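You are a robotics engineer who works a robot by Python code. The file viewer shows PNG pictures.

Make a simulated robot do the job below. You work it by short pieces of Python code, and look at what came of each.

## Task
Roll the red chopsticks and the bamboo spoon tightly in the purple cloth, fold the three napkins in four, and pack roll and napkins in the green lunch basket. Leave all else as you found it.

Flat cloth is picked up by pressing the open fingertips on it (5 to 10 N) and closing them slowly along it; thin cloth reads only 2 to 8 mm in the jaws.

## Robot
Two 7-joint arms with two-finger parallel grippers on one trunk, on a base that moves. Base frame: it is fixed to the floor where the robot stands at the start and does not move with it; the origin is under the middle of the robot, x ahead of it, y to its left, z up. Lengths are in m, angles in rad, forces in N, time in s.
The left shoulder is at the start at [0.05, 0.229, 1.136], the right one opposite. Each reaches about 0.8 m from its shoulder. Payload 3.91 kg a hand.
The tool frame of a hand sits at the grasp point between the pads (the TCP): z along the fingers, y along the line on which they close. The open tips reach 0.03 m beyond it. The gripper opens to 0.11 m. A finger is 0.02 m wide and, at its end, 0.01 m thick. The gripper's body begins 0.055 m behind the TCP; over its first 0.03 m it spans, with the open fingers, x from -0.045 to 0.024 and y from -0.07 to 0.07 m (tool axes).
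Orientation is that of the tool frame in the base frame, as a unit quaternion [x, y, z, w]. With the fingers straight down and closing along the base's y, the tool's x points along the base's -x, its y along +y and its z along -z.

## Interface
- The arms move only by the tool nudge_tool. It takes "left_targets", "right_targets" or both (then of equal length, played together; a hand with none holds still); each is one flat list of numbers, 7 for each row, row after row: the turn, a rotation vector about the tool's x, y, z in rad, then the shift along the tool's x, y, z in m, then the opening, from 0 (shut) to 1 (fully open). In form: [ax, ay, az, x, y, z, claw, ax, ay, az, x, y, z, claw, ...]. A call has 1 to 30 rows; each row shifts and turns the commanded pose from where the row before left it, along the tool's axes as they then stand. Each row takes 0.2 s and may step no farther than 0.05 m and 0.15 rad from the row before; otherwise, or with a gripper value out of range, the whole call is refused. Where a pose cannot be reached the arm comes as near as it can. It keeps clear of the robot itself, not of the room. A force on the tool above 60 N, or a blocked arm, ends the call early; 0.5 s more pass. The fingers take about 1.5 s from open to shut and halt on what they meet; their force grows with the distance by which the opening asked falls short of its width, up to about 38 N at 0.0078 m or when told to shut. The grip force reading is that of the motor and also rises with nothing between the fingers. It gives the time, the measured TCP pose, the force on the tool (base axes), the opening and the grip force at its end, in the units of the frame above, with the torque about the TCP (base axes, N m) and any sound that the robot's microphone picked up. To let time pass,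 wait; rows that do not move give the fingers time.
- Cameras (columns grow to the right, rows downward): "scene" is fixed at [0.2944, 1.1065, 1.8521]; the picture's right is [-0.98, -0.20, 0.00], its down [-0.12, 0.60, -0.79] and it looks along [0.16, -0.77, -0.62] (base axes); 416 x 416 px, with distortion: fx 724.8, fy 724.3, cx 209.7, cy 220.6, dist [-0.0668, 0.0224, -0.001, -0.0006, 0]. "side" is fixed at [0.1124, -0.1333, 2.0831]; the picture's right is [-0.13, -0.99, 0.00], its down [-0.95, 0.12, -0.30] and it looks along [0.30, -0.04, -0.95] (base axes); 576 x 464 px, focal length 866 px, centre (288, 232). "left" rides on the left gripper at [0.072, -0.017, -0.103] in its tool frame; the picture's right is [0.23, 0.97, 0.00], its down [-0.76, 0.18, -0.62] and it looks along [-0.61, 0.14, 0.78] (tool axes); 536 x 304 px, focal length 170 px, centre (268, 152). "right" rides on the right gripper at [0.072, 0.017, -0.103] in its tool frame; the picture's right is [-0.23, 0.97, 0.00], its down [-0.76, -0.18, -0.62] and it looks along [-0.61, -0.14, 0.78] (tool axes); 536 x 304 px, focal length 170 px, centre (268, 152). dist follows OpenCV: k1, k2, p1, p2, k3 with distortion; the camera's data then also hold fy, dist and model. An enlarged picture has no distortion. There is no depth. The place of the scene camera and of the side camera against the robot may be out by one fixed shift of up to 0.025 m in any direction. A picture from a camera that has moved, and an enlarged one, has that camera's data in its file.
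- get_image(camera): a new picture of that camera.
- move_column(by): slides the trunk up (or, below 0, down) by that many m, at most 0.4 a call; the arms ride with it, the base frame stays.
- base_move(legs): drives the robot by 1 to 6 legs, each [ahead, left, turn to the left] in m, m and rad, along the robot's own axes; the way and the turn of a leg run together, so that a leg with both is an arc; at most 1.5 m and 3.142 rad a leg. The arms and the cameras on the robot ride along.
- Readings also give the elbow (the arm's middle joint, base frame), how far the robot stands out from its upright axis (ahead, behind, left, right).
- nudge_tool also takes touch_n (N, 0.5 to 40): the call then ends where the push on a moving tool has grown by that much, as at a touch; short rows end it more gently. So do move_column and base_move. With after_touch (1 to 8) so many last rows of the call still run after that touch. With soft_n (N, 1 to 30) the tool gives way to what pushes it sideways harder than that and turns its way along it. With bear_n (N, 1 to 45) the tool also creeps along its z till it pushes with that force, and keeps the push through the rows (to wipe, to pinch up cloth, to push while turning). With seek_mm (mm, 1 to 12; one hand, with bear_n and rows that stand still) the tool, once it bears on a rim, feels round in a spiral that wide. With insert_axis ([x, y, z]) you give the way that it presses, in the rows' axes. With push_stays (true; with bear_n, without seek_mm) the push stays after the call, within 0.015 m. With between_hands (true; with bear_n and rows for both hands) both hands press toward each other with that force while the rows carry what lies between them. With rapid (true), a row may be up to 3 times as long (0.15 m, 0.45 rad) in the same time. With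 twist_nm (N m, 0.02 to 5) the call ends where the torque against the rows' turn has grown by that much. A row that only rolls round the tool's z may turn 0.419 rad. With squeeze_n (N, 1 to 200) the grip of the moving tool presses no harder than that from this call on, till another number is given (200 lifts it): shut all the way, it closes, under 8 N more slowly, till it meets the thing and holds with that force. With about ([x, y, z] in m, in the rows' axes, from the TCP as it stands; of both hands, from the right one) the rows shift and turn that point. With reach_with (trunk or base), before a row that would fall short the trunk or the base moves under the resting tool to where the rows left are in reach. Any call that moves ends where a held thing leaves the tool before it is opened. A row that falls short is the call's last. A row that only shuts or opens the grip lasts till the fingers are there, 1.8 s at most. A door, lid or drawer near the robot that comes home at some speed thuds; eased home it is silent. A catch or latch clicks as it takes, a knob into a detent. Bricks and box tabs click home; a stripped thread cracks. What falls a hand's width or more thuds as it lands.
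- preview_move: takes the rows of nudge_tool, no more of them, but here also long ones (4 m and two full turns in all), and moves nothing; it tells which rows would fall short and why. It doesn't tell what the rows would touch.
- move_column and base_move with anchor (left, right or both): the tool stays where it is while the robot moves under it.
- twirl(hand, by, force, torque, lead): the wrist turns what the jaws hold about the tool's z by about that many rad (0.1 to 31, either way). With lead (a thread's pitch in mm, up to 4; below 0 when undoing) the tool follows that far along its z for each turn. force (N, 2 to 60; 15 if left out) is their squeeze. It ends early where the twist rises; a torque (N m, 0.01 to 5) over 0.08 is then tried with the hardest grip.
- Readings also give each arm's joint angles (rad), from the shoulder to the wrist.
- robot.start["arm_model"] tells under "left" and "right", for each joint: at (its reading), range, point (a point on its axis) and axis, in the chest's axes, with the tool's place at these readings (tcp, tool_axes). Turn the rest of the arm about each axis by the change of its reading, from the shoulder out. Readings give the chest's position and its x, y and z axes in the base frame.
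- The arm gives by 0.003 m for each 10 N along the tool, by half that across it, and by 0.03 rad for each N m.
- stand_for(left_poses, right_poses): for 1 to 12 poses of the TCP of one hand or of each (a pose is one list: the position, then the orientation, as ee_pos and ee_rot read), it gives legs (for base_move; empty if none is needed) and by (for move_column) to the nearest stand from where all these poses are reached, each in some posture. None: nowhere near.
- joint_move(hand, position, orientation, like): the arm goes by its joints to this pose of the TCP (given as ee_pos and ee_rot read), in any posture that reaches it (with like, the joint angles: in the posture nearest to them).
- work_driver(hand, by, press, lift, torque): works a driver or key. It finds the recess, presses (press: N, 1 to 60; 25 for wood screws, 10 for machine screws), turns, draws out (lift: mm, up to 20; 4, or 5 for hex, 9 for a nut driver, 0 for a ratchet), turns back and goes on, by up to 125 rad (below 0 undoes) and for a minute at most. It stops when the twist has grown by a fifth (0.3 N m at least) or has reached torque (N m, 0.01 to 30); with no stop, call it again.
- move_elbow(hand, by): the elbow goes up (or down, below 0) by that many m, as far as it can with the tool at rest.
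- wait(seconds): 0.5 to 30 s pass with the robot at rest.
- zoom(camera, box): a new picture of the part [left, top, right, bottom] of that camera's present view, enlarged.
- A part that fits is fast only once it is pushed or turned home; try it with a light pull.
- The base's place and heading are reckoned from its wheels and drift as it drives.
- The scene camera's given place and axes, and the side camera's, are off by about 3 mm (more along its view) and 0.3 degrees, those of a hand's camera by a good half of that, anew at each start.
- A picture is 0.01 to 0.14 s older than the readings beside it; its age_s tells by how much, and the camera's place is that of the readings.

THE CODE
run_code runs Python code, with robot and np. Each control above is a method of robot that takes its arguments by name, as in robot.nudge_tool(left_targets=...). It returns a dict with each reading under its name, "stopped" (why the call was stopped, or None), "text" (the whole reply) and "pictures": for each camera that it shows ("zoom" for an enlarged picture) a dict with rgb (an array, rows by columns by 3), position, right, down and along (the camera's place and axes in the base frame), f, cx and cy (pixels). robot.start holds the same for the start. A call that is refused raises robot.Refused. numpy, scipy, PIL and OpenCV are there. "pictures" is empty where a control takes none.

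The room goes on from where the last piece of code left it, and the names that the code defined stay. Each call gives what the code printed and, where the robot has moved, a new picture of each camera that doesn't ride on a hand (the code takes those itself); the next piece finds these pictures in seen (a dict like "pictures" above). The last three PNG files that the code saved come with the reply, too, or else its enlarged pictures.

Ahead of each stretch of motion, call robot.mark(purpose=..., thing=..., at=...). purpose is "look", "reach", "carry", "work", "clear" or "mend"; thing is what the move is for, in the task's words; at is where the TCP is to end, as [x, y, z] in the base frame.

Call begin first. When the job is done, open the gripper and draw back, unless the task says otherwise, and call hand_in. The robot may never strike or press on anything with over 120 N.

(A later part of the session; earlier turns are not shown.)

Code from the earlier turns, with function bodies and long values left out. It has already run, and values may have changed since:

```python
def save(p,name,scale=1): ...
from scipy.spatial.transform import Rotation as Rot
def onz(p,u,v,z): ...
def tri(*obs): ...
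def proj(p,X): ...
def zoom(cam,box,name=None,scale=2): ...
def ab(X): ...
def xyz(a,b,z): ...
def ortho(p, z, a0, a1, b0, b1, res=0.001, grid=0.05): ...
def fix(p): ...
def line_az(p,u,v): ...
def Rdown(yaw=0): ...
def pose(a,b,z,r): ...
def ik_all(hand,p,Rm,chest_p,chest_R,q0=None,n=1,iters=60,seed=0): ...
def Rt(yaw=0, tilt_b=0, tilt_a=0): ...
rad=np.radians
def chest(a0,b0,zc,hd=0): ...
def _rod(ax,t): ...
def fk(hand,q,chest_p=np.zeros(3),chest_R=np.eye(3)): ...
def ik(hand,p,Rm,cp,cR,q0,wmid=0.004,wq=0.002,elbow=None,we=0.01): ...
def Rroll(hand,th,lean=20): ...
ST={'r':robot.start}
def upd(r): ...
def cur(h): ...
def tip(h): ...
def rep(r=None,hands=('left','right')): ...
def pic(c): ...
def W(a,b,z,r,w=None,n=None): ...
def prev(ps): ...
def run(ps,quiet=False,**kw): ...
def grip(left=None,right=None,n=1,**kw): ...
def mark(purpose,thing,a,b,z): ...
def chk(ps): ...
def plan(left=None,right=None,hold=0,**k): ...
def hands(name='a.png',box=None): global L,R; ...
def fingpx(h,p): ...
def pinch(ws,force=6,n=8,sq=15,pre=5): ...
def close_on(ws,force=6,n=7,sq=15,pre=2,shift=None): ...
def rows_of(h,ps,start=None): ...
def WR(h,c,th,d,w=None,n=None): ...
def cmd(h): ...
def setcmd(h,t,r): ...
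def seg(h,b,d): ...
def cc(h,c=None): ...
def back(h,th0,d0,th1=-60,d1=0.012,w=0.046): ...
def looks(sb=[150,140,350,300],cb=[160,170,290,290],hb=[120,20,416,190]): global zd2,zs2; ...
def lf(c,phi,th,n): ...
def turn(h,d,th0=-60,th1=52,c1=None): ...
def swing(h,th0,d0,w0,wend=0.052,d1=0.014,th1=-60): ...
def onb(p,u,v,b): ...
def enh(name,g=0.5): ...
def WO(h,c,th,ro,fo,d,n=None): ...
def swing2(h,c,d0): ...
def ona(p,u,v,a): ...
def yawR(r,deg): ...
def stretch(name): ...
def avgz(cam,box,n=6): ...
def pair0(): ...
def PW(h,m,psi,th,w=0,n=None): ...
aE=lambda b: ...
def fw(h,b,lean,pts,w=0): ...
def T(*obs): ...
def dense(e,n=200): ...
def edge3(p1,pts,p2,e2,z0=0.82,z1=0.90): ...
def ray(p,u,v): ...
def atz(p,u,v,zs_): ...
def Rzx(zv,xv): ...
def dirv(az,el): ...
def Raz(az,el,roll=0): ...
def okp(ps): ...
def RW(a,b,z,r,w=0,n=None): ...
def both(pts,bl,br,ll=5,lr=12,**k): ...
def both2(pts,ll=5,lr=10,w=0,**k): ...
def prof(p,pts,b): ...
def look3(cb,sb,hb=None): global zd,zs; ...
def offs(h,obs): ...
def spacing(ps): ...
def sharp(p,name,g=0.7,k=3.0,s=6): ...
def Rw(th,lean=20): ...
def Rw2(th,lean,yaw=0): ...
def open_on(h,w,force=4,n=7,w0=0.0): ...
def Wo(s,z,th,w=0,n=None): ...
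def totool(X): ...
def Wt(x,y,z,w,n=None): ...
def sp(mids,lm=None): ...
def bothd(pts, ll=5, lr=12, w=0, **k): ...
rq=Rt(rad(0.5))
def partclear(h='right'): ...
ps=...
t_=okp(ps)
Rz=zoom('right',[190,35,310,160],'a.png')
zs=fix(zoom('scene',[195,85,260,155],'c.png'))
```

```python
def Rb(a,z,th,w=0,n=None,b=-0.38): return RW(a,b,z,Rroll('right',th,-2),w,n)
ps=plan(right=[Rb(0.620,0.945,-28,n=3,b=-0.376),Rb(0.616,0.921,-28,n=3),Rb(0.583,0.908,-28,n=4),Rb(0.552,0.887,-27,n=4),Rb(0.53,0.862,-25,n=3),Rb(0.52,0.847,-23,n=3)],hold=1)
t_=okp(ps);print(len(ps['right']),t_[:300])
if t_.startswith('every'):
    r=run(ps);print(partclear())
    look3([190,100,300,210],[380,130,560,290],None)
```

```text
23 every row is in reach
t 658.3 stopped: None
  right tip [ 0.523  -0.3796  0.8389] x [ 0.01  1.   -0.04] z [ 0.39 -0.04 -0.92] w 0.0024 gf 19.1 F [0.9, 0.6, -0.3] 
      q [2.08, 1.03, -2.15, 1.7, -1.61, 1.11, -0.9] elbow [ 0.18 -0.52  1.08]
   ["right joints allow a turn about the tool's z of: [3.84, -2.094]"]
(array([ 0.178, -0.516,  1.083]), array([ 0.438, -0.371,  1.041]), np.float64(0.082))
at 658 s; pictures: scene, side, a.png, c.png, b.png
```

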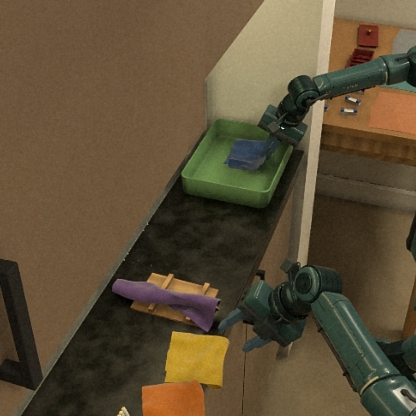

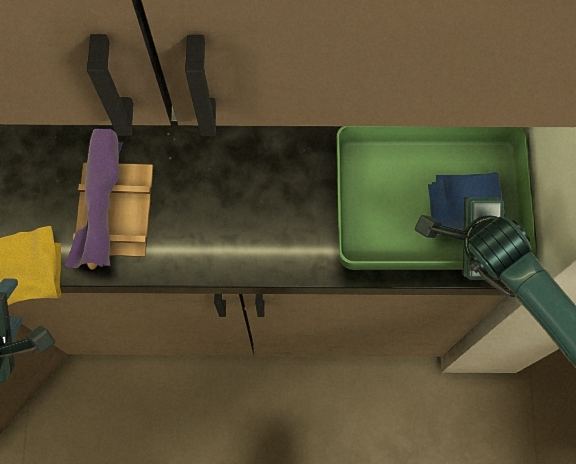

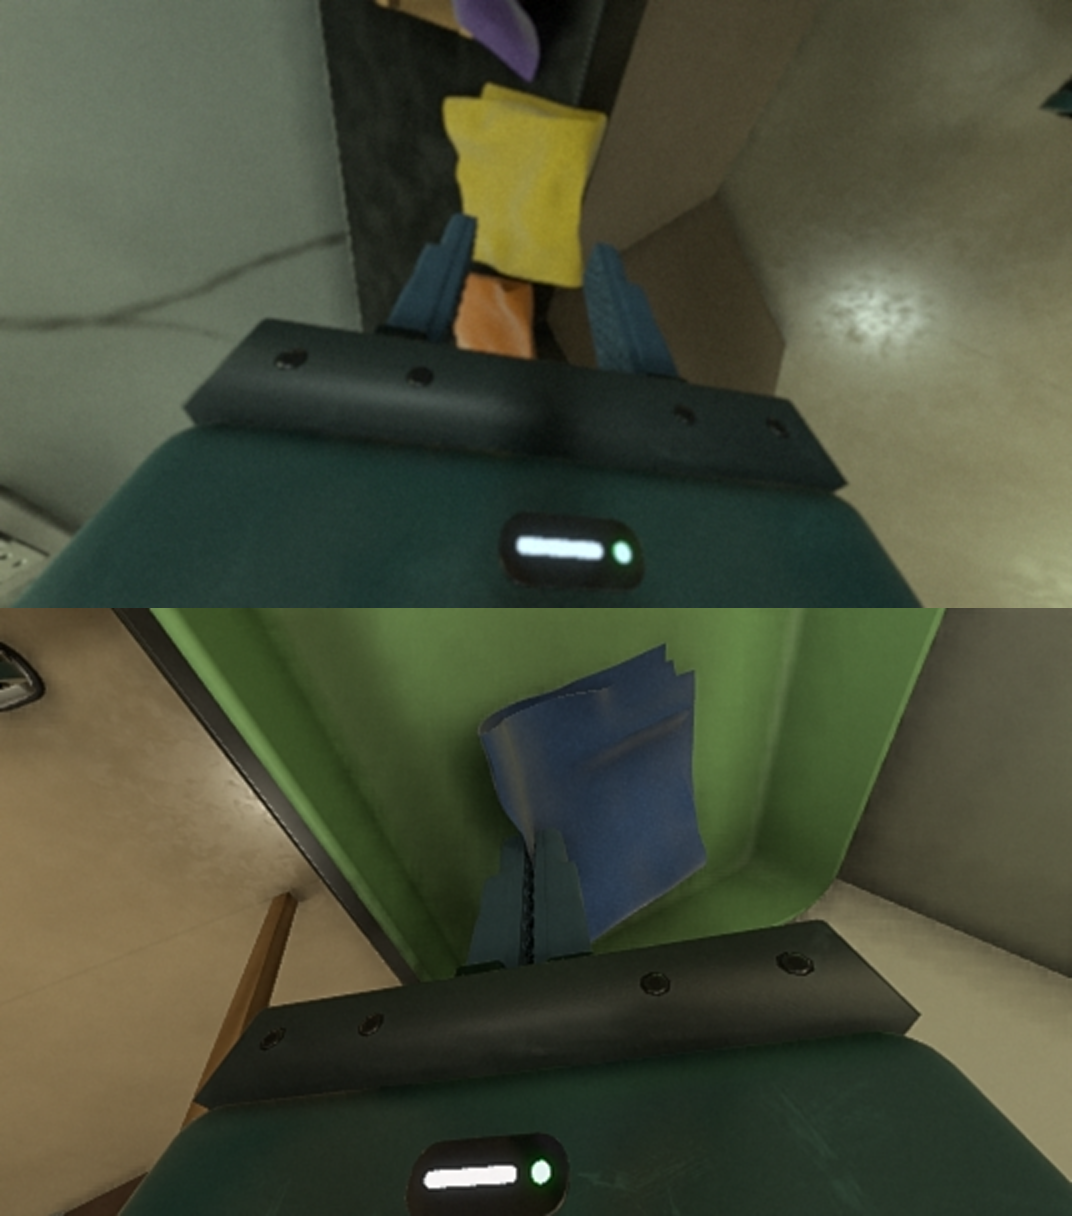

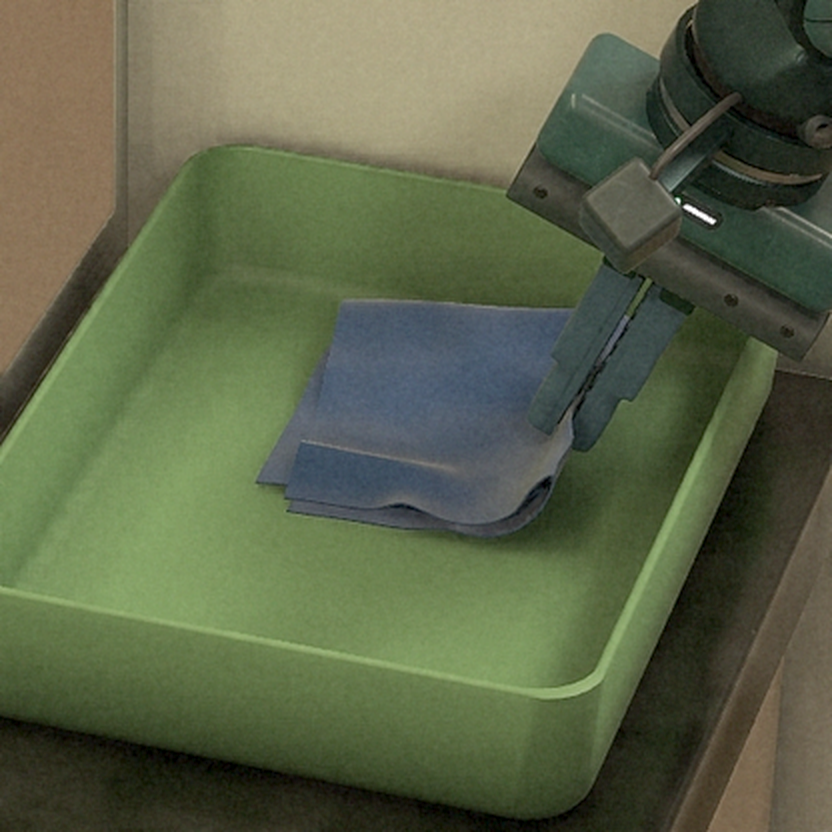

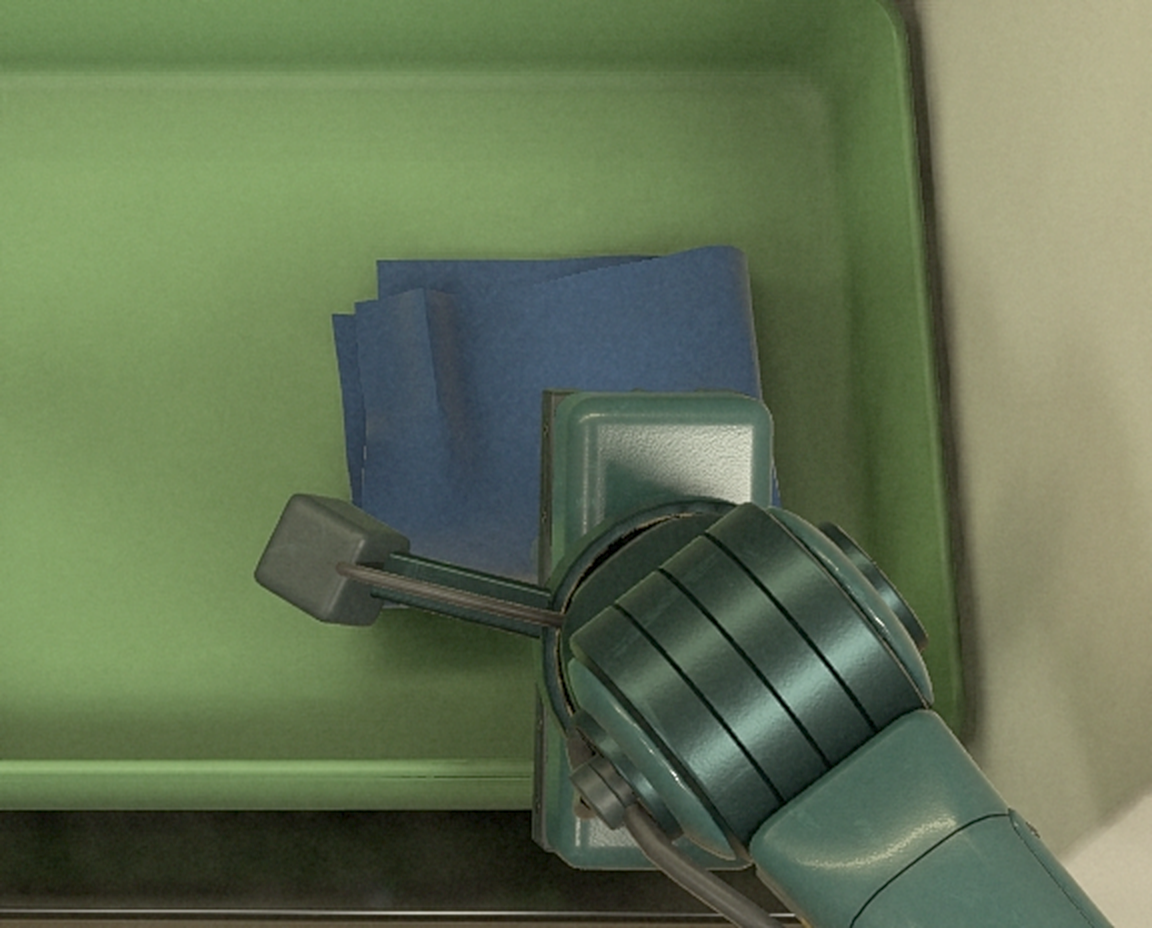

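```python
def P7(a,b,z,r): 
    t=xyz(a,b,z)-0.03*r.as_matrix()[:,2];return [float(x) for x in list(t)+list(r.as_quat())]
lp=[P7(0.438,0.414,0.837,yawR(Rroll('left',-58,0),18)),P7(0.62,-0.255,0.99,Rroll('left',-28,0)),P7(0.62,-0.30,0.99,Rroll('left',-28,0)),P7(0.52,-0.255,0.847,Rroll('left',-23,0)),P7(0.538,0.18,0.85,Rt(np.pi,rad(-10),rad(20))),P7(0.628,-0.286,0.84,Rroll('left',-5,10)),P7(0.60,-0.286,0.95,Rroll('left',-15,10))]
s=robot.stand_for(left_poses=lp);print(s)
```

```text
{'stopped': None, 'text': 'legs: [[0.15, -0.225, 0.0]]\nby: 0.0', 'legs': [[0.15, -0.225, 0.0]], 'by': 0.0, 'pictures': {}}
at 658 s; pictures: scene, side
```

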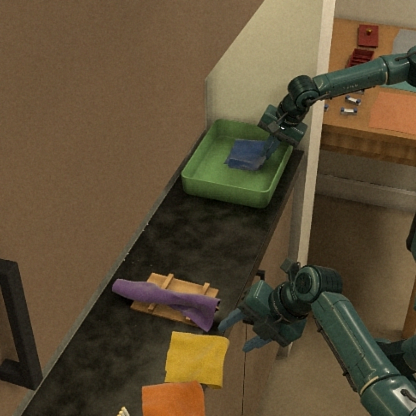

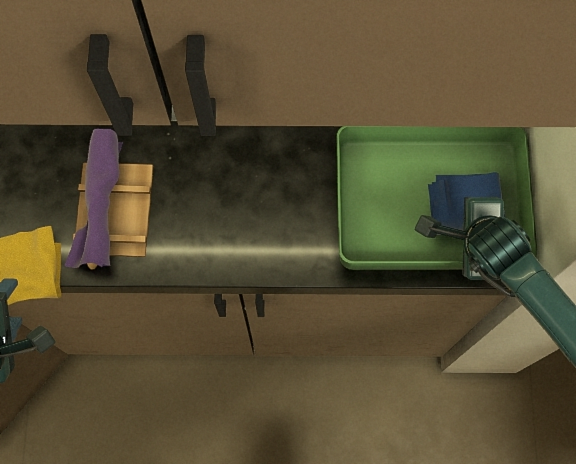

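```python
names=['orange','yel hover','or hover','yel end','roll pick','roll end','roll hover']
q0=np.array([1.9,0.5,-1.7,1.4,-1.5,1.3,-0.5])
for a0,b0,hd in [(0.0,-0.2,0),(0.03,-0.22,0),(-0.01,-0.17,-15),(0.0,-0.19,-15),(0.0,-0.21,-18)]:
    cp,cR=chest(a0,b0,1.0075,rad(hd));print('stand',a0,b0,hd)
    for nm,P in zip(names,lp):
        e,q,pts=ik('left',np.array(P[:3]),Rot.from_quat(P[3:]).as_matrix(),cp,cR,q0)
        print('   %-11s err %.4f'%(nm,e),q.round(2),'sh',ab(pts[1]).round(2),'el',ab(pts[3]).round(2),'d %.3f'%np.linalg.norm(pts[5]-pts[1]))
```

```text
stand 0.0 -0.2 0
   orange      err 0.0001 [ 1.57  1.91 -1.74  1.88 -2.17  0.47 -0.92] sh [0.05 0.03 1.01] el [-0.03  0.33  1.  ] d 0.393
   yel hover   err 0.0001 [ 1.98 -0.11 -1.68  0.83 -1.55  1.44 -0.62] sh [0.05 0.03 1.01] el [ 0.33 -0.03  1.13] d 0.574
   or hover    err 0.0004 [ 1.96 -0.31 -1.66  0.56 -1.57  1.46 -0.7 ] sh [0.05 0.03 1.01] el [ 0.32 -0.08  1.12] d 0.597
   yel end     err 0.0000 [ 1.84  0.07 -1.77  1.47 -1.68  1.35 -0.15] sh [0.05 0.03 1.01] el [0.35 0.03 1.09] d 0.480
   roll pick   err 0.0000 [ 1.71  1.11 -1.63  1.33 -1.23  1.4   0.23] sh [0.05 0.03 1.01] el [0.2  0.3  1.03] d 0.505
   roll end    err 0.0123 [ 1.65 -0.38 -1.55  0.16 -1.45  1.46 -1.04] sh [0.05 0.03 1.01] el [ 0.33 -0.1   1.03] d 0.611
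   roll hover  err 0.0002 [ 1.89 -0.14 -1.61  0.71 -1.38  1.45 -0.73] sh [0.05 0.03 1.01] el [ 0.34 -0.04  1.1 ] d 0.586
stand 0.03 -0.22 0
   orange      err 0.0001 [ 1.54  2.   -1.73  1.87 -2.01  0.42 -1.1 ] sh [0.08 0.01 1.01] el [-0.03  0.3   1.01] d 0.395
   yel hover   err 0.0001 [ 2.03  0.03 -1.7   1.11 -1.54  1.44 -0.49] sh [0.08 0.01 1.01] el [ 0.36 -0.    1.14] d 0.540
   or hover    err 0.0001 [ 2.02 -0.13 -1.69  0.93 -1.54  1.46 -0.51] sh [0.08 0.01 1.01] el [ 0.36 -0.05  1.14] d 0.563
   yel end     err 0.0000 [ 1.88  0.15 -1.78  1.65 -1.68  1.35 -0.05] sh [0.08 0.01 1.01] el [0.38 0.04 1.1 ] d 0.444
   roll pick   err 0.0000 [ 1.72  1.22 -1.62  1.42 -1.23  1.42  0.22] sh [0.08 0.01 1.01] el [0.2  0.29 1.02] d 0.488
   roll end    err 0.0002 [ 1.68 -0.13 -1.63  0.66 -1.39  1.43 -0.79] sh [0.08 0.01 1.01] el [ 0.38 -0.05  1.04] d 0.590
   roll hover  err 0.0001 [ 1.92  0.02 -1.64  1.02 -1.37  1.42 -0.58] sh [0.08 0.01 1.01] el [ 0.37 -0.01  1.11] d 0.552
stand -0.01 -0.17 -15
   orange      err 0.0001 [ 1.59  2.33 -1.76  2.01 -2.15  0.48 -0.99] sh [0.1  0.04 1.01] el [-0.03  0.32  1.  ] d 0.362
   yel hover   err 0.0000 [ 2.03  0.2  -1.76  1.1  -1.57  1.48 -0.44] sh [0.1  0.04 1.01] el [0.38 0.01 1.14] d 0.541
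   or hover    err 0.0001 [ 2.    0.04 -1.75  0.9  -1.58  1.49 -0.47] sh [0.1  0.04 1.01] el [ 0.37 -0.04  1.13] d 0.567
   yel end     err 0.0000 [ 1.88  0.32 -1.82  1.63 -1.69  1.4   0.01] sh [0.1  0.04 1.01] el [0.4  0.04 1.09] d 0.448
   roll pick   err 0.0000 [ 1.69  1.52 -1.55  1.57 -1.29  1.43  0.35] sh [0.1  0.04 1.01] el [0.21 0.33 1.01] d 0.459
   roll end    err 0.0001 [ 1.68  0.09 -1.64  0.69 -1.4   1.43 -0.72] sh [0.1  0.04 1.01] el [ 0.4  -0.03  1.04] d 0.588
   roll hover  err 0.0000 [ 1.92  0.2  -1.68  1.02 -1.41  1.44 -0.51] sh [0.1  0.04 1.01] el [0.39 0.01 1.11] d 0.551
stand 0.0 -0.19 -15
   orange      err 0.0001 [ 1.53  2.35 -1.74  1.95 -2.02  0.4  -1.1 ] sh [0.11 0.02 1.01] el [-0.03  0.3   1.01] d 0.375
   yel hover   err 0.0000 [ 2.05  0.28 -1.77  1.22 -1.57  1.49 -0.4 ] sh [0.11 0.02 1.01] el [0.39 0.01 1.14] d 0.523
   or hover    err 0.0000 [ 2.02  0.13 -1.76  1.05 -1.57  1.49 -0.41] sh [0.11 0.02 1.01] el [ 0.38 -0.03  1.14] d 0.548
   yel end     err 0.0000 [ 1.89  0.39 -1.83  1.72 -1.7   1.4   0.04] sh [0.11 0.02 1.01] el [0.4  0.04 1.09] d 0.428
   roll pick   err 0.0000 [ 1.68  1.57 -1.53  1.57 -1.28  1.45  0.3 ] sh [0.11 0.02 1.01] el [0.21 0.31 1.01] d 0.460
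   roll end    err 0.0001 [ 1.7   0.2  -1.67  0.87 -1.4   1.41 -0.65] sh [0.11 0.02 1.01] el [ 0.41 -0.02  1.04] d 0.570
   roll hover  err 0.0000 [ 1.93  0.29 -1.68  1.15 -1.41  1.43 -0.47] sh [0.11 0.02 1.01] el [0.4  0.01 1.11] d 0.533
stand 0.0 -0.21 -18
   orange      err 0.0001 [ 1.39  2.4  -1.73  1.87 -1.8   0.27 -1.26] sh [ 0.12 -0.01  1.01] el [-0.01  0.27  1.04] d 0.395
   yel hover   err 0.0000 [ 2.07  0.42 -1.78  1.35 -1.58  1.5  -0.36] sh [ 0.12 -0.01  1.01] el [0.4  0.02 1.14] d 0.501
   or hover    err 0.0000 [ 2.05  0.28 -1.78  1.21 -1.57  1.5  -0.36] sh [ 0.12 -0.01  1.01] el [ 0.4  -0.03  1.14] d 0.525
   yel end     err 0.0000 [ 1.9   0.52 -1.83  1.83 -1.72  1.42  0.06] sh [ 0.12 -0.01  1.01] el [0.41 0.04 1.09] d 0.403
   roll pick   err 0.0000 [ 1.64  1.67 -1.49  1.54 -1.28  1.48  0.23] sh [ 0.12 -0.01  1.01] el [0.2  0.29 1.01] d 0.465
   roll end    err 0.0000 [ 1.72  0.37 -1.68  1.05 -1.4   1.39 -0.6 ] sh [ 0.12 -0.01  1.01] el [ 0.43 -0.01  1.05] d 0.549
   roll hover  err 0.0000 [ 1.95  0.44 -1.7   1.29 -1.42  1.44 -0.43] sh [ 0.12 -0.01  1.01] el [0.41 0.02 1.11] d 0.512
at 658 s; pictures: none, as the robot has not moved
```

```python
Lz=zoom('left',[200,30,340,160],'a.png')
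zd=fix(zoom('side',[0,210,120,320],'b.png'));enh('b.png',0.85)
zs=fix(zoom('scene',[150,315,250,415],'c.png'));enh('c.png',0.85)
```

```text
at 658 s; pictures: a.png, b.png, c.png
```

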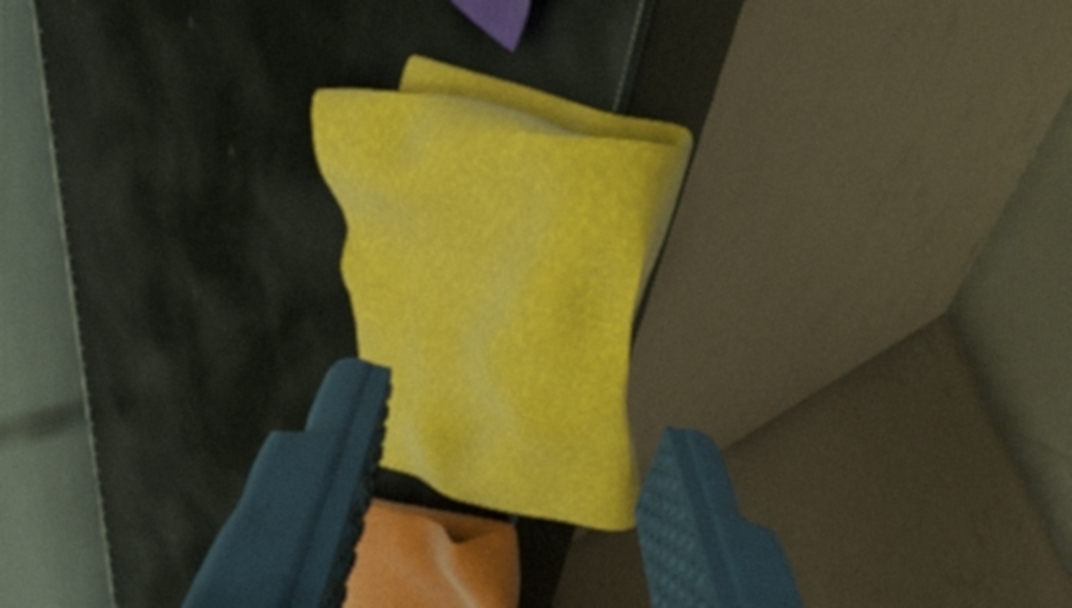

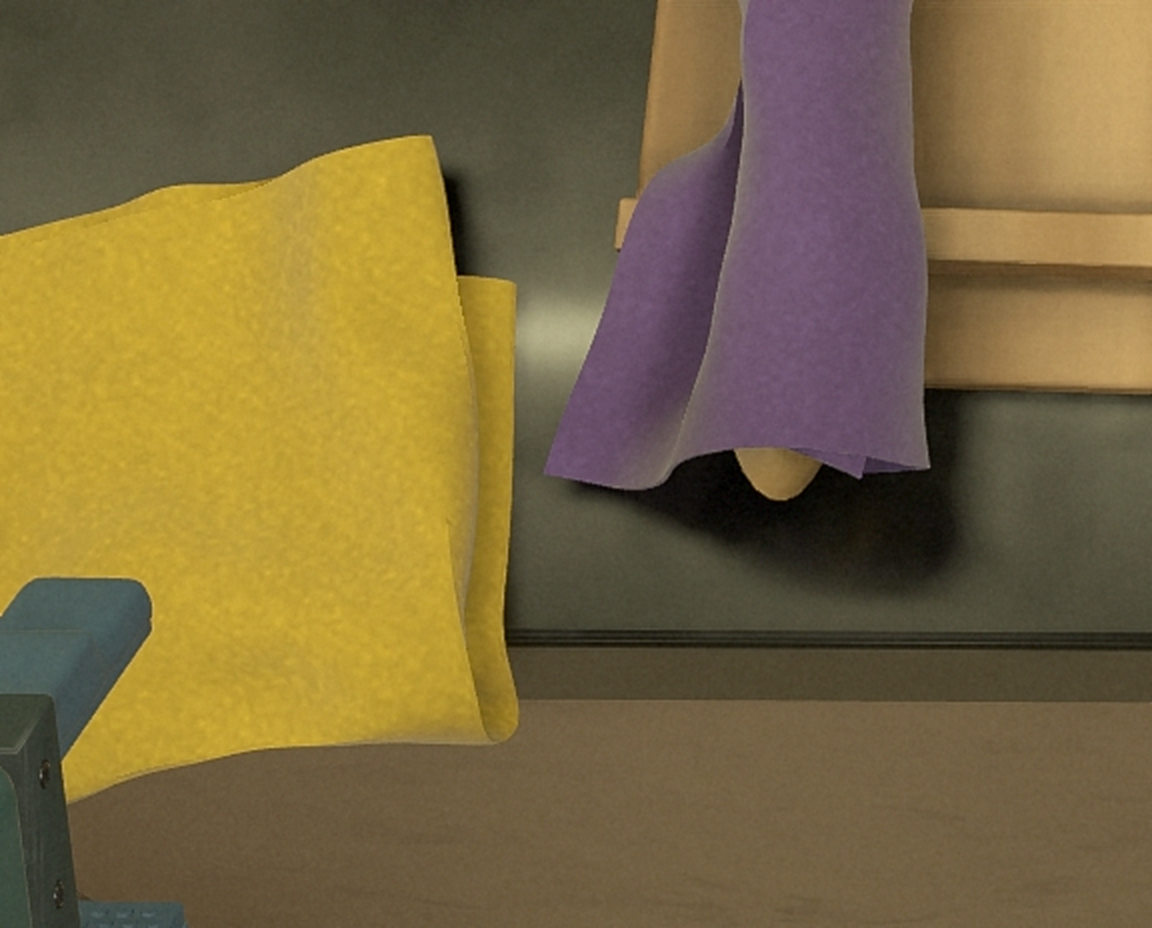

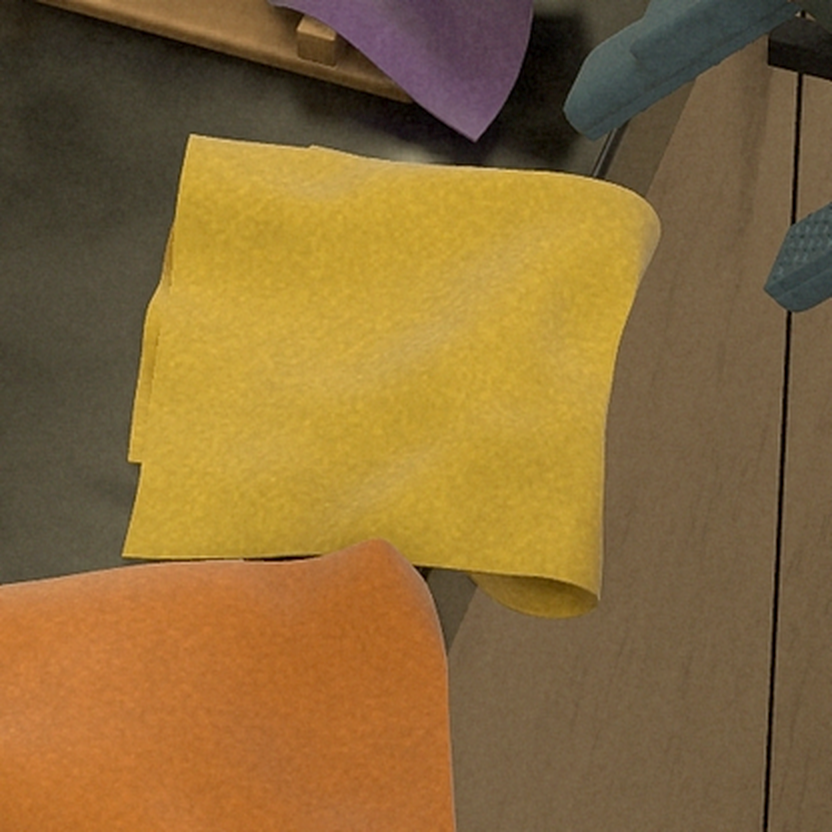

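```python
print('right end',T((Lz,690,135),(zd,512,733)),T((Lz,690,135),(zs,658,228)))
print('left end',T((Lz,634,525),(zs,598,600)))
print('mid',edge3(zd,[(250,750),(150,770),(70,800)],Lz,[(690,140),(665,230),(640,300),(628,380),(630,450),(637,510)],0.80,0.86))
print('top fold corner',T((Lz,314,90),(zd,432,135)),'bottom fold corner',T((Lz,412,56),(zd,515,283)))
print([atz(zs,u,v,0.83) for u,v in [(122,557),(128,462),(243,559)]])
```

```text
right end [0.4213 0.2385 0.8262] [0.4194 0.2407 0.8276]
left end [0.402  0.3412 0.8184]
(250, 750) [0.4141 0.2785 0.8395] 0.2
(150, 770) [0.4107 0.296  0.8385] 0.2
(70, 800) [0.4056 0.3098 0.8375] 0.2
mid [[0.41407748 0.27850484 0.8395    ]
 [0.41072146 0.29601582 0.8385    ]
 [0.40557698 0.30984905 0.8375    ]]
top fold corner [0.5254 0.2566 0.8461] bottom fold corner [0.5014 0.2424 0.8349]
[[array([0.4987, 0.3731, 0.83  ])], [array([0.5072, 0.3479, 0.83  ])], [array([0.4735, 0.3652, 0.83  ])]]
at 658 s; pictures: none, as the robot has not moved
```

```python
uy=np.array([np.cos(rad(9)),np.sin(rad(9))]);Py=np.array([0.434,0.295])
def Wy(s,z,th,w=0,n=None):
    q=Py+s*uy;return W(q[0],q[1],z,yawR(Rroll('left',th,0),9),w,n)
mark('clear','blue napkin',0.32,-0.34,0.99)
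ps=plan(left=[Wy(-0.036,0.865,-43,0.058,n=6),Wy(-0.032,0.838,-47,0.06,n=4),Wy(-0.014,0.833,-54,0.06,n=4),Wy(0,0.833,-58,0.056,n=4)],
        right=[Rb(0.508,0.876,-23,0.022,n=5),Rb(0.495,0.918,-21,0.024,n=4),Rb(0.435,0.955,-16,0.03,n=4,b=-0.365),Rb(0.325,0.97,-10,0.04,n=5,b=-0.34)])
t_=okp(ps);print(len(ps['right']),t_[:300])
if t_.startswith('every'):
    r=grip(right=0.022)
    r=run(ps);print(partclear())
    Lz=zoom('left',[200,30,340,160],'a.png')
    zd=fix(zoom('side',[325,110,550,290],'b.png'));enh('b.png',0.8)
    zs=fix(zoom('scene',[160,315,260,415],'c.png'));enh('c.png',0.85)
```

```text
20 every row is in reach
t 659.1 stopped: None
  right tip [ 0.5229 -0.3796  0.8387] x [ 0.01  1.   -0.04] z [ 0.39 -0.04 -0.92] w 0.0224 gf 0.0 F [0.7, 0.7, -0.3] 
      q [2.08, 1.03, -2.15, 1.7, -1.61, 1.11, -0.9] elbow [ 0.18 -0.52  1.08]
   ["right joints allow a turn about the tool's z of: [3.84, -2.094]"]
t 663.7 stopped: None
  left tip [0.4339 0.2958 0.8333] x [ 0.16 -0.99 -0.01] z [ 0.84  0.14 -0.53] w 0.0554 gf 0.1 F [-0.7, -2.2, -2.1] 
      q [1.64, 1.44, -1.9, 2.44, -2.8, 1.14, -0.06] elbow [0.08 0.5  1.01]
  right tip [ 0.3275 -0.3404  0.961 ] x [ 0.01  1.   -0.03] z [ 0.17 -0.03 -0.98] w 0.0409 gf 0.1 F [0.6, 0.6, -0.2] 
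      q [2.5, 1.25, -1.99, 2.15, -1.24, 1.73, -0.7] elbow [ 0.1  -0.55  1.1 ]
   ["left joints allow a turn about the tool's z of: [2.967, -3.142]", "right joints allow a turn about the tool's z of: [3.665, -2.269]"]
(array([ 0.096, -0.548,  1.095]), array([ 0.289, -0.333,  1.177]), np.float64(0.193))
at 664 s; pictures: scene, side, a.png, b.png, c.png
```

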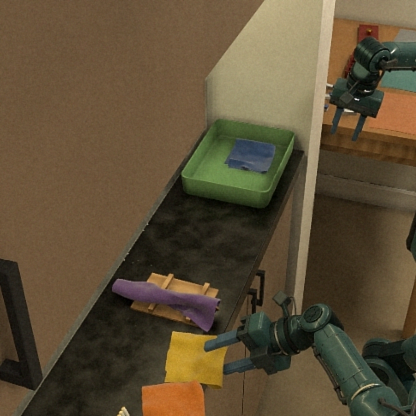

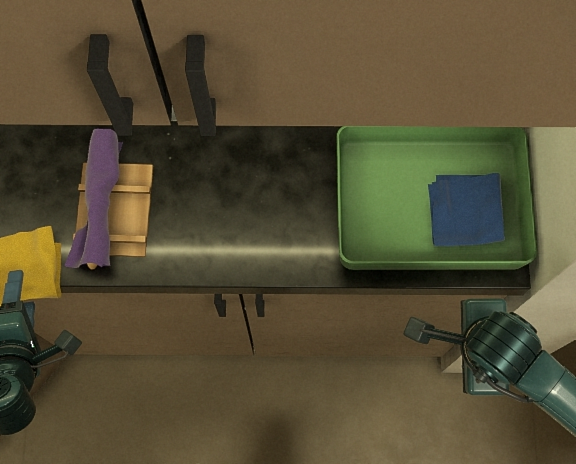

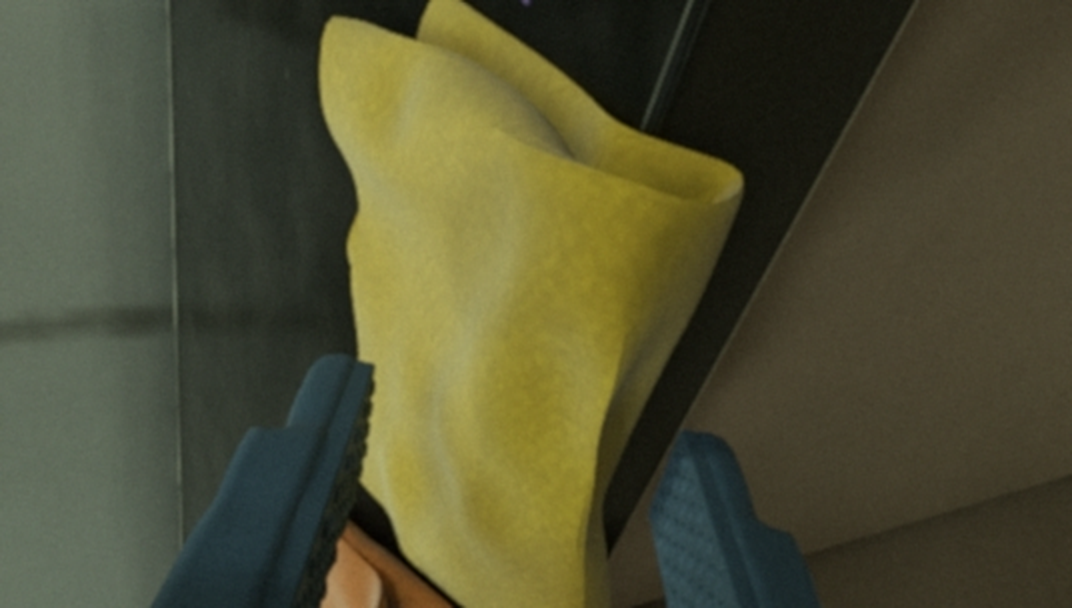

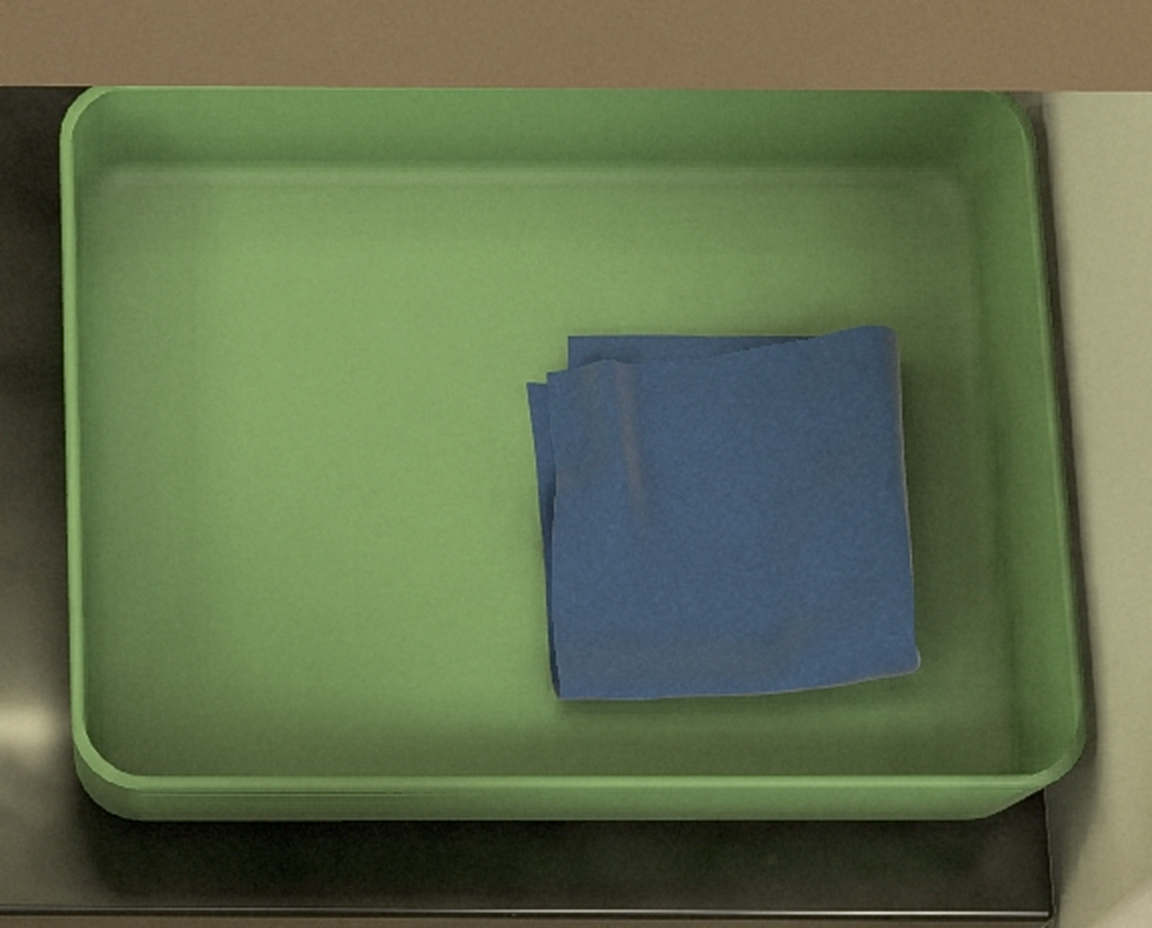

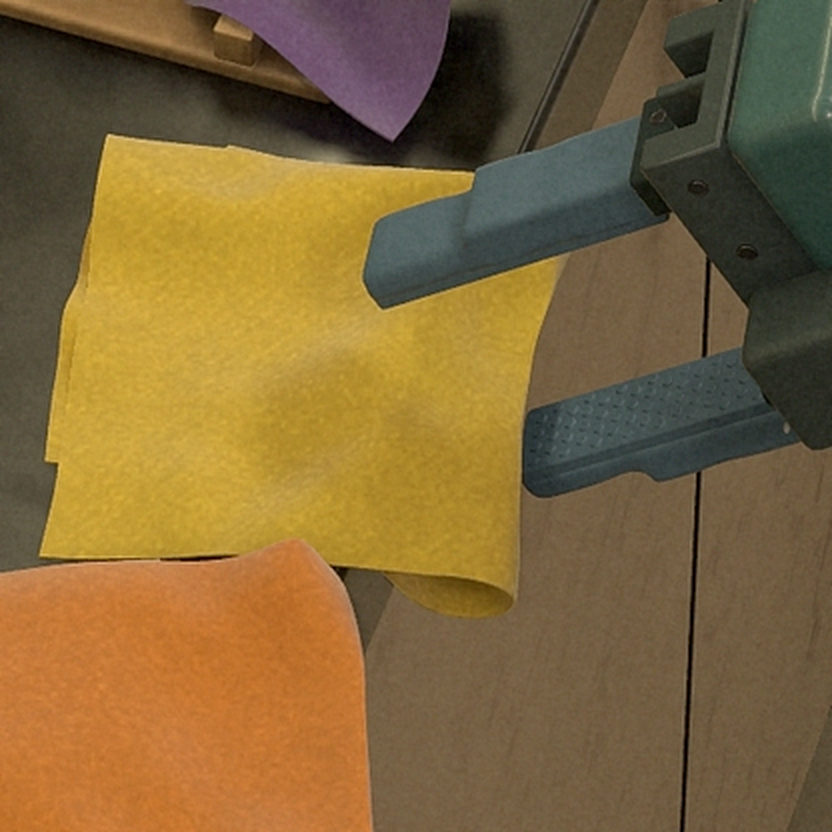

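```python
mark('reach','yellow napkin',0.412,0.291,0.85)
ps=plan(left=[Wy(0.003,0.834,-58,0.03,n=3),Wy(0.003,0.835,-58,0.0,n=4)],hold=3)
r=run(ps,squeeze_n=20)
Lz=zoom('left',[200,30,340,160],'a.png')
zs=fix(zoom('scene',[160,315,260,415],'c.png'));enh('c.png',0.85)
```

```text
t 667.3 stopped: None
  left tip [0.437  0.2949 0.8343] x [ 0.15 -0.99  0.  ] z [ 0.84  0.13 -0.53] w 0.0024 gf 19.4 F [-0.9, -2.4, -2.5] 
      q [1.64, 1.44, -1.89, 2.43, -2.8, 1.12, -0.07] elbow [0.08 0.5  1.01]
   ["left joints allow a turn about the tool's z of: [2.967, -3.142]"]
at 667 s; pictures: scene, side, a.png, c.png
```

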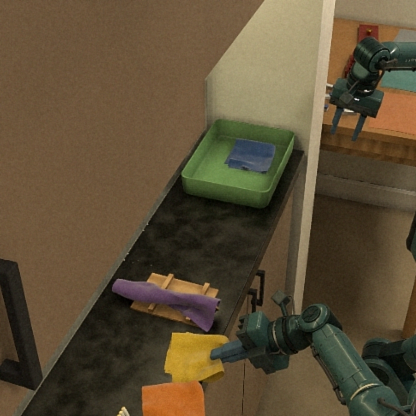

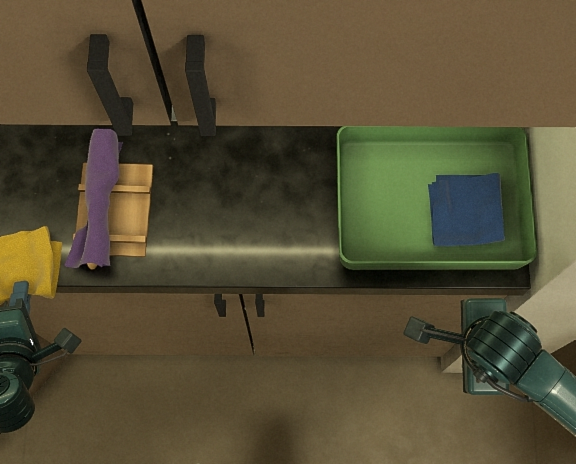

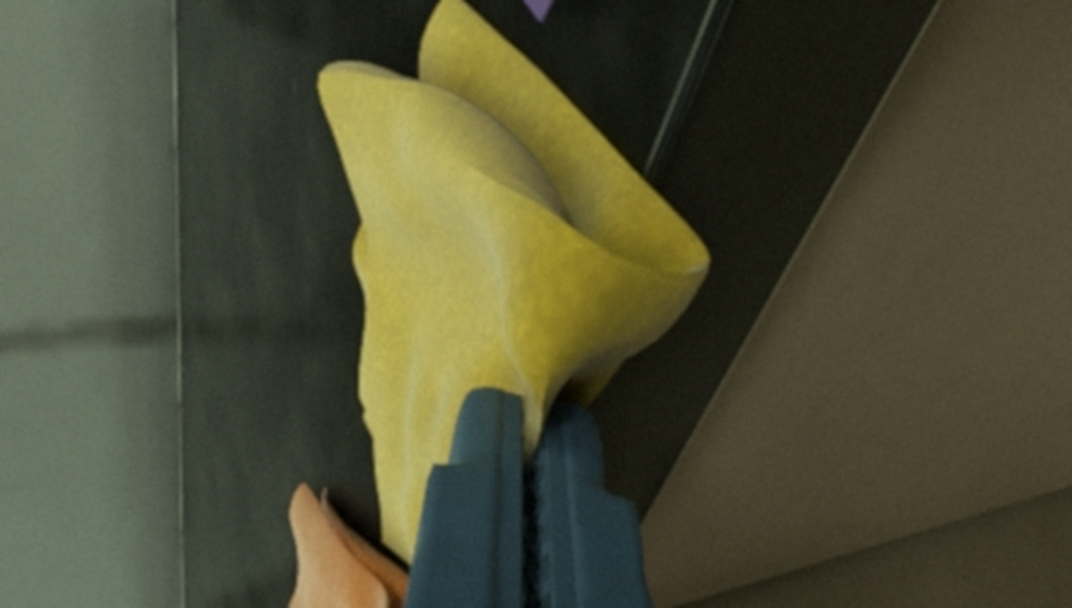

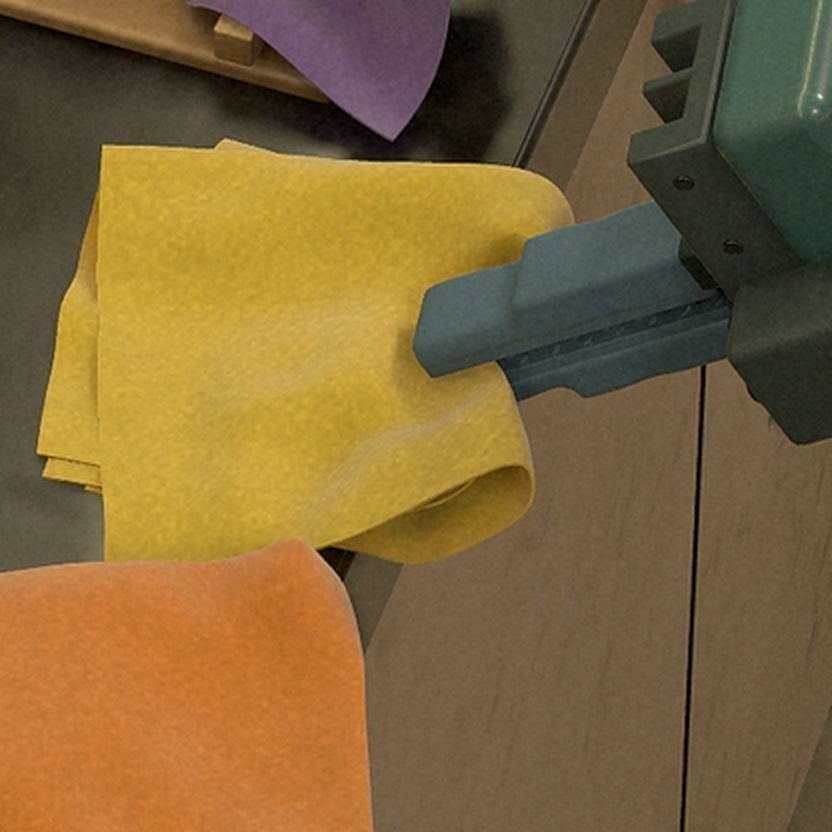

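```python
mark('carry','yellow napkin',0.508,-0.255,0.875)
ps=plan(left=[Wy(0.018,0.865,-52,n=4),Wy(0.04,0.895,-45,n=3)])
t_=okp(ps);print(t_[:200]);r=run(ps)
Lz=zoom('left',[200,30,340,160],'a.png')
zs=fix(zoom('scene',[140,305,250,415],'c.png'));enh('c.png',0.85)
zd=fix(zoom('side',[0,190,120,300],'b.png'));enh('b.png',0.85)
```

```text
every row is in reach
t 669.5 stopped: None
  left tip [0.4743 0.3004 0.8957] x [ 0.16 -0.99 -0.01] z [ 0.7   0.11 -0.71] w 0.0024 gf 19.2 F [-0.8, -1.4, -2.2] 
      q [1.9, 1.3, -1.77, 2.19, -2.14, 1.24, -0.43] elbow [0.11 0.49 1.04]
   ["left joints allow a turn about the tool's z of: [2.618, -3.491]"]
at 670 s; pictures: scene, side, a.png, c.png, b.png
```

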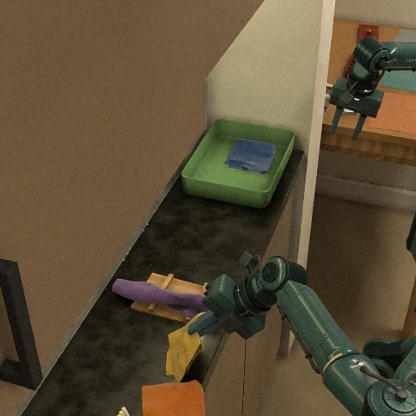

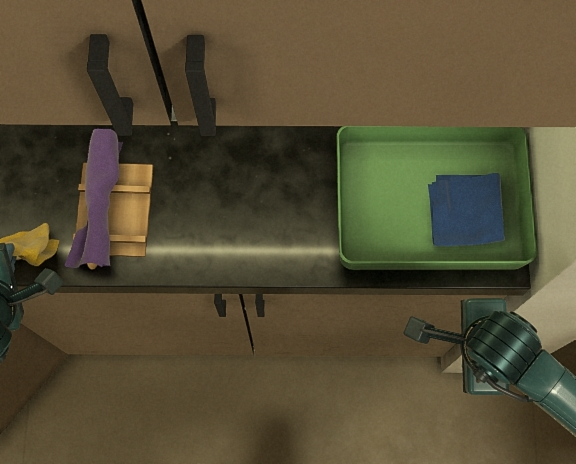

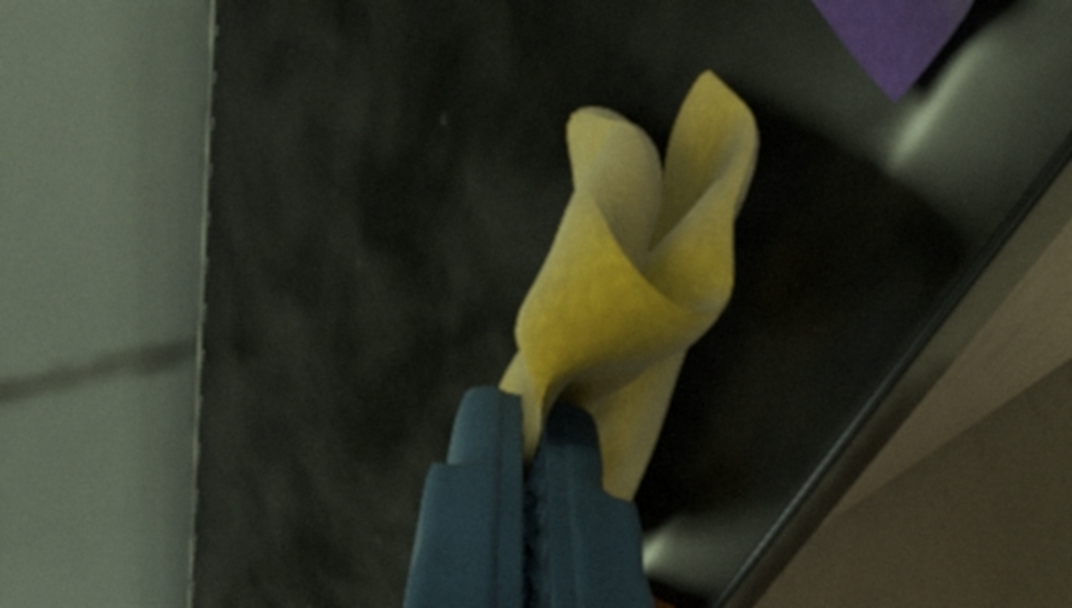

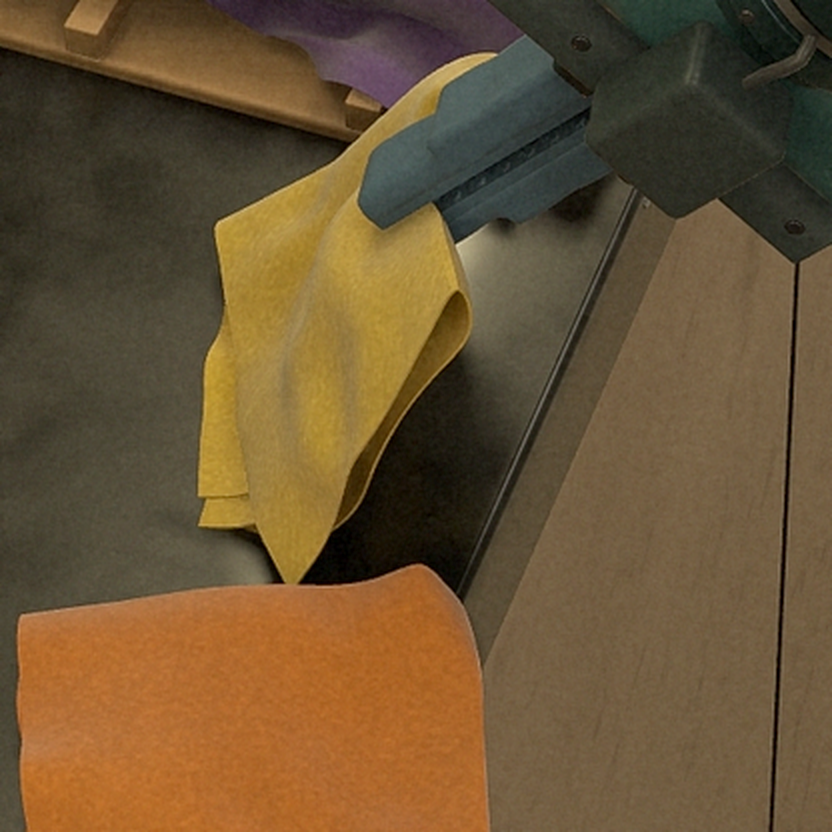

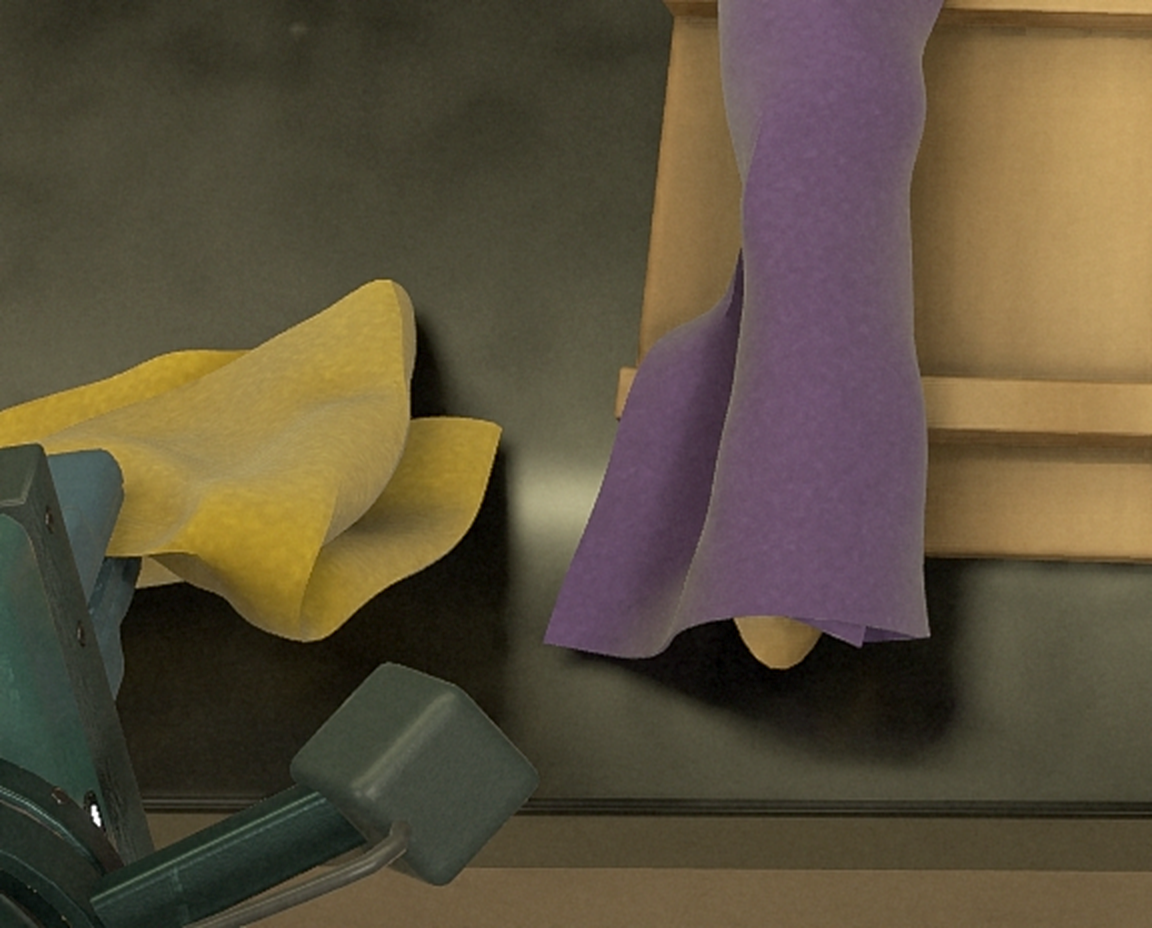

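```python
ps=plan(left=[Wy(0.052,0.925,-38,n=3),Wy(0.058,0.955,-30,n=3)],hold=1)
t_=okp(ps);print(t_[:200]);r=run(ps)
Lz=zoom('left',[200,30,340,160],'a.png')
zs=fix(zoom('scene',[140,300,230,390],'c.png'));enh('c.png',0.85)
Rz=pic('right');save(Rz,'b.png',2)
```

```text
every row is in reach
t 671.9 stopped: None
  left tip [0.4905 0.3047 0.954 ] x [ 0.16 -0.99 -0.  ] z [ 0.5   0.08 -0.86] w 0.0024 gf 19.5 F [-0.6, -1.4, -1.9] 
      q [2.0, 1.13, -1.66, 1.85, -1.71, 1.47, -0.69] elbow [0.15 0.47 1.07]
   ["left joints allow a turn about the tool's z of: [2.269, -3.665]"]
at 673 s; pictures: scene, side, a.png, c.png, b.png
```

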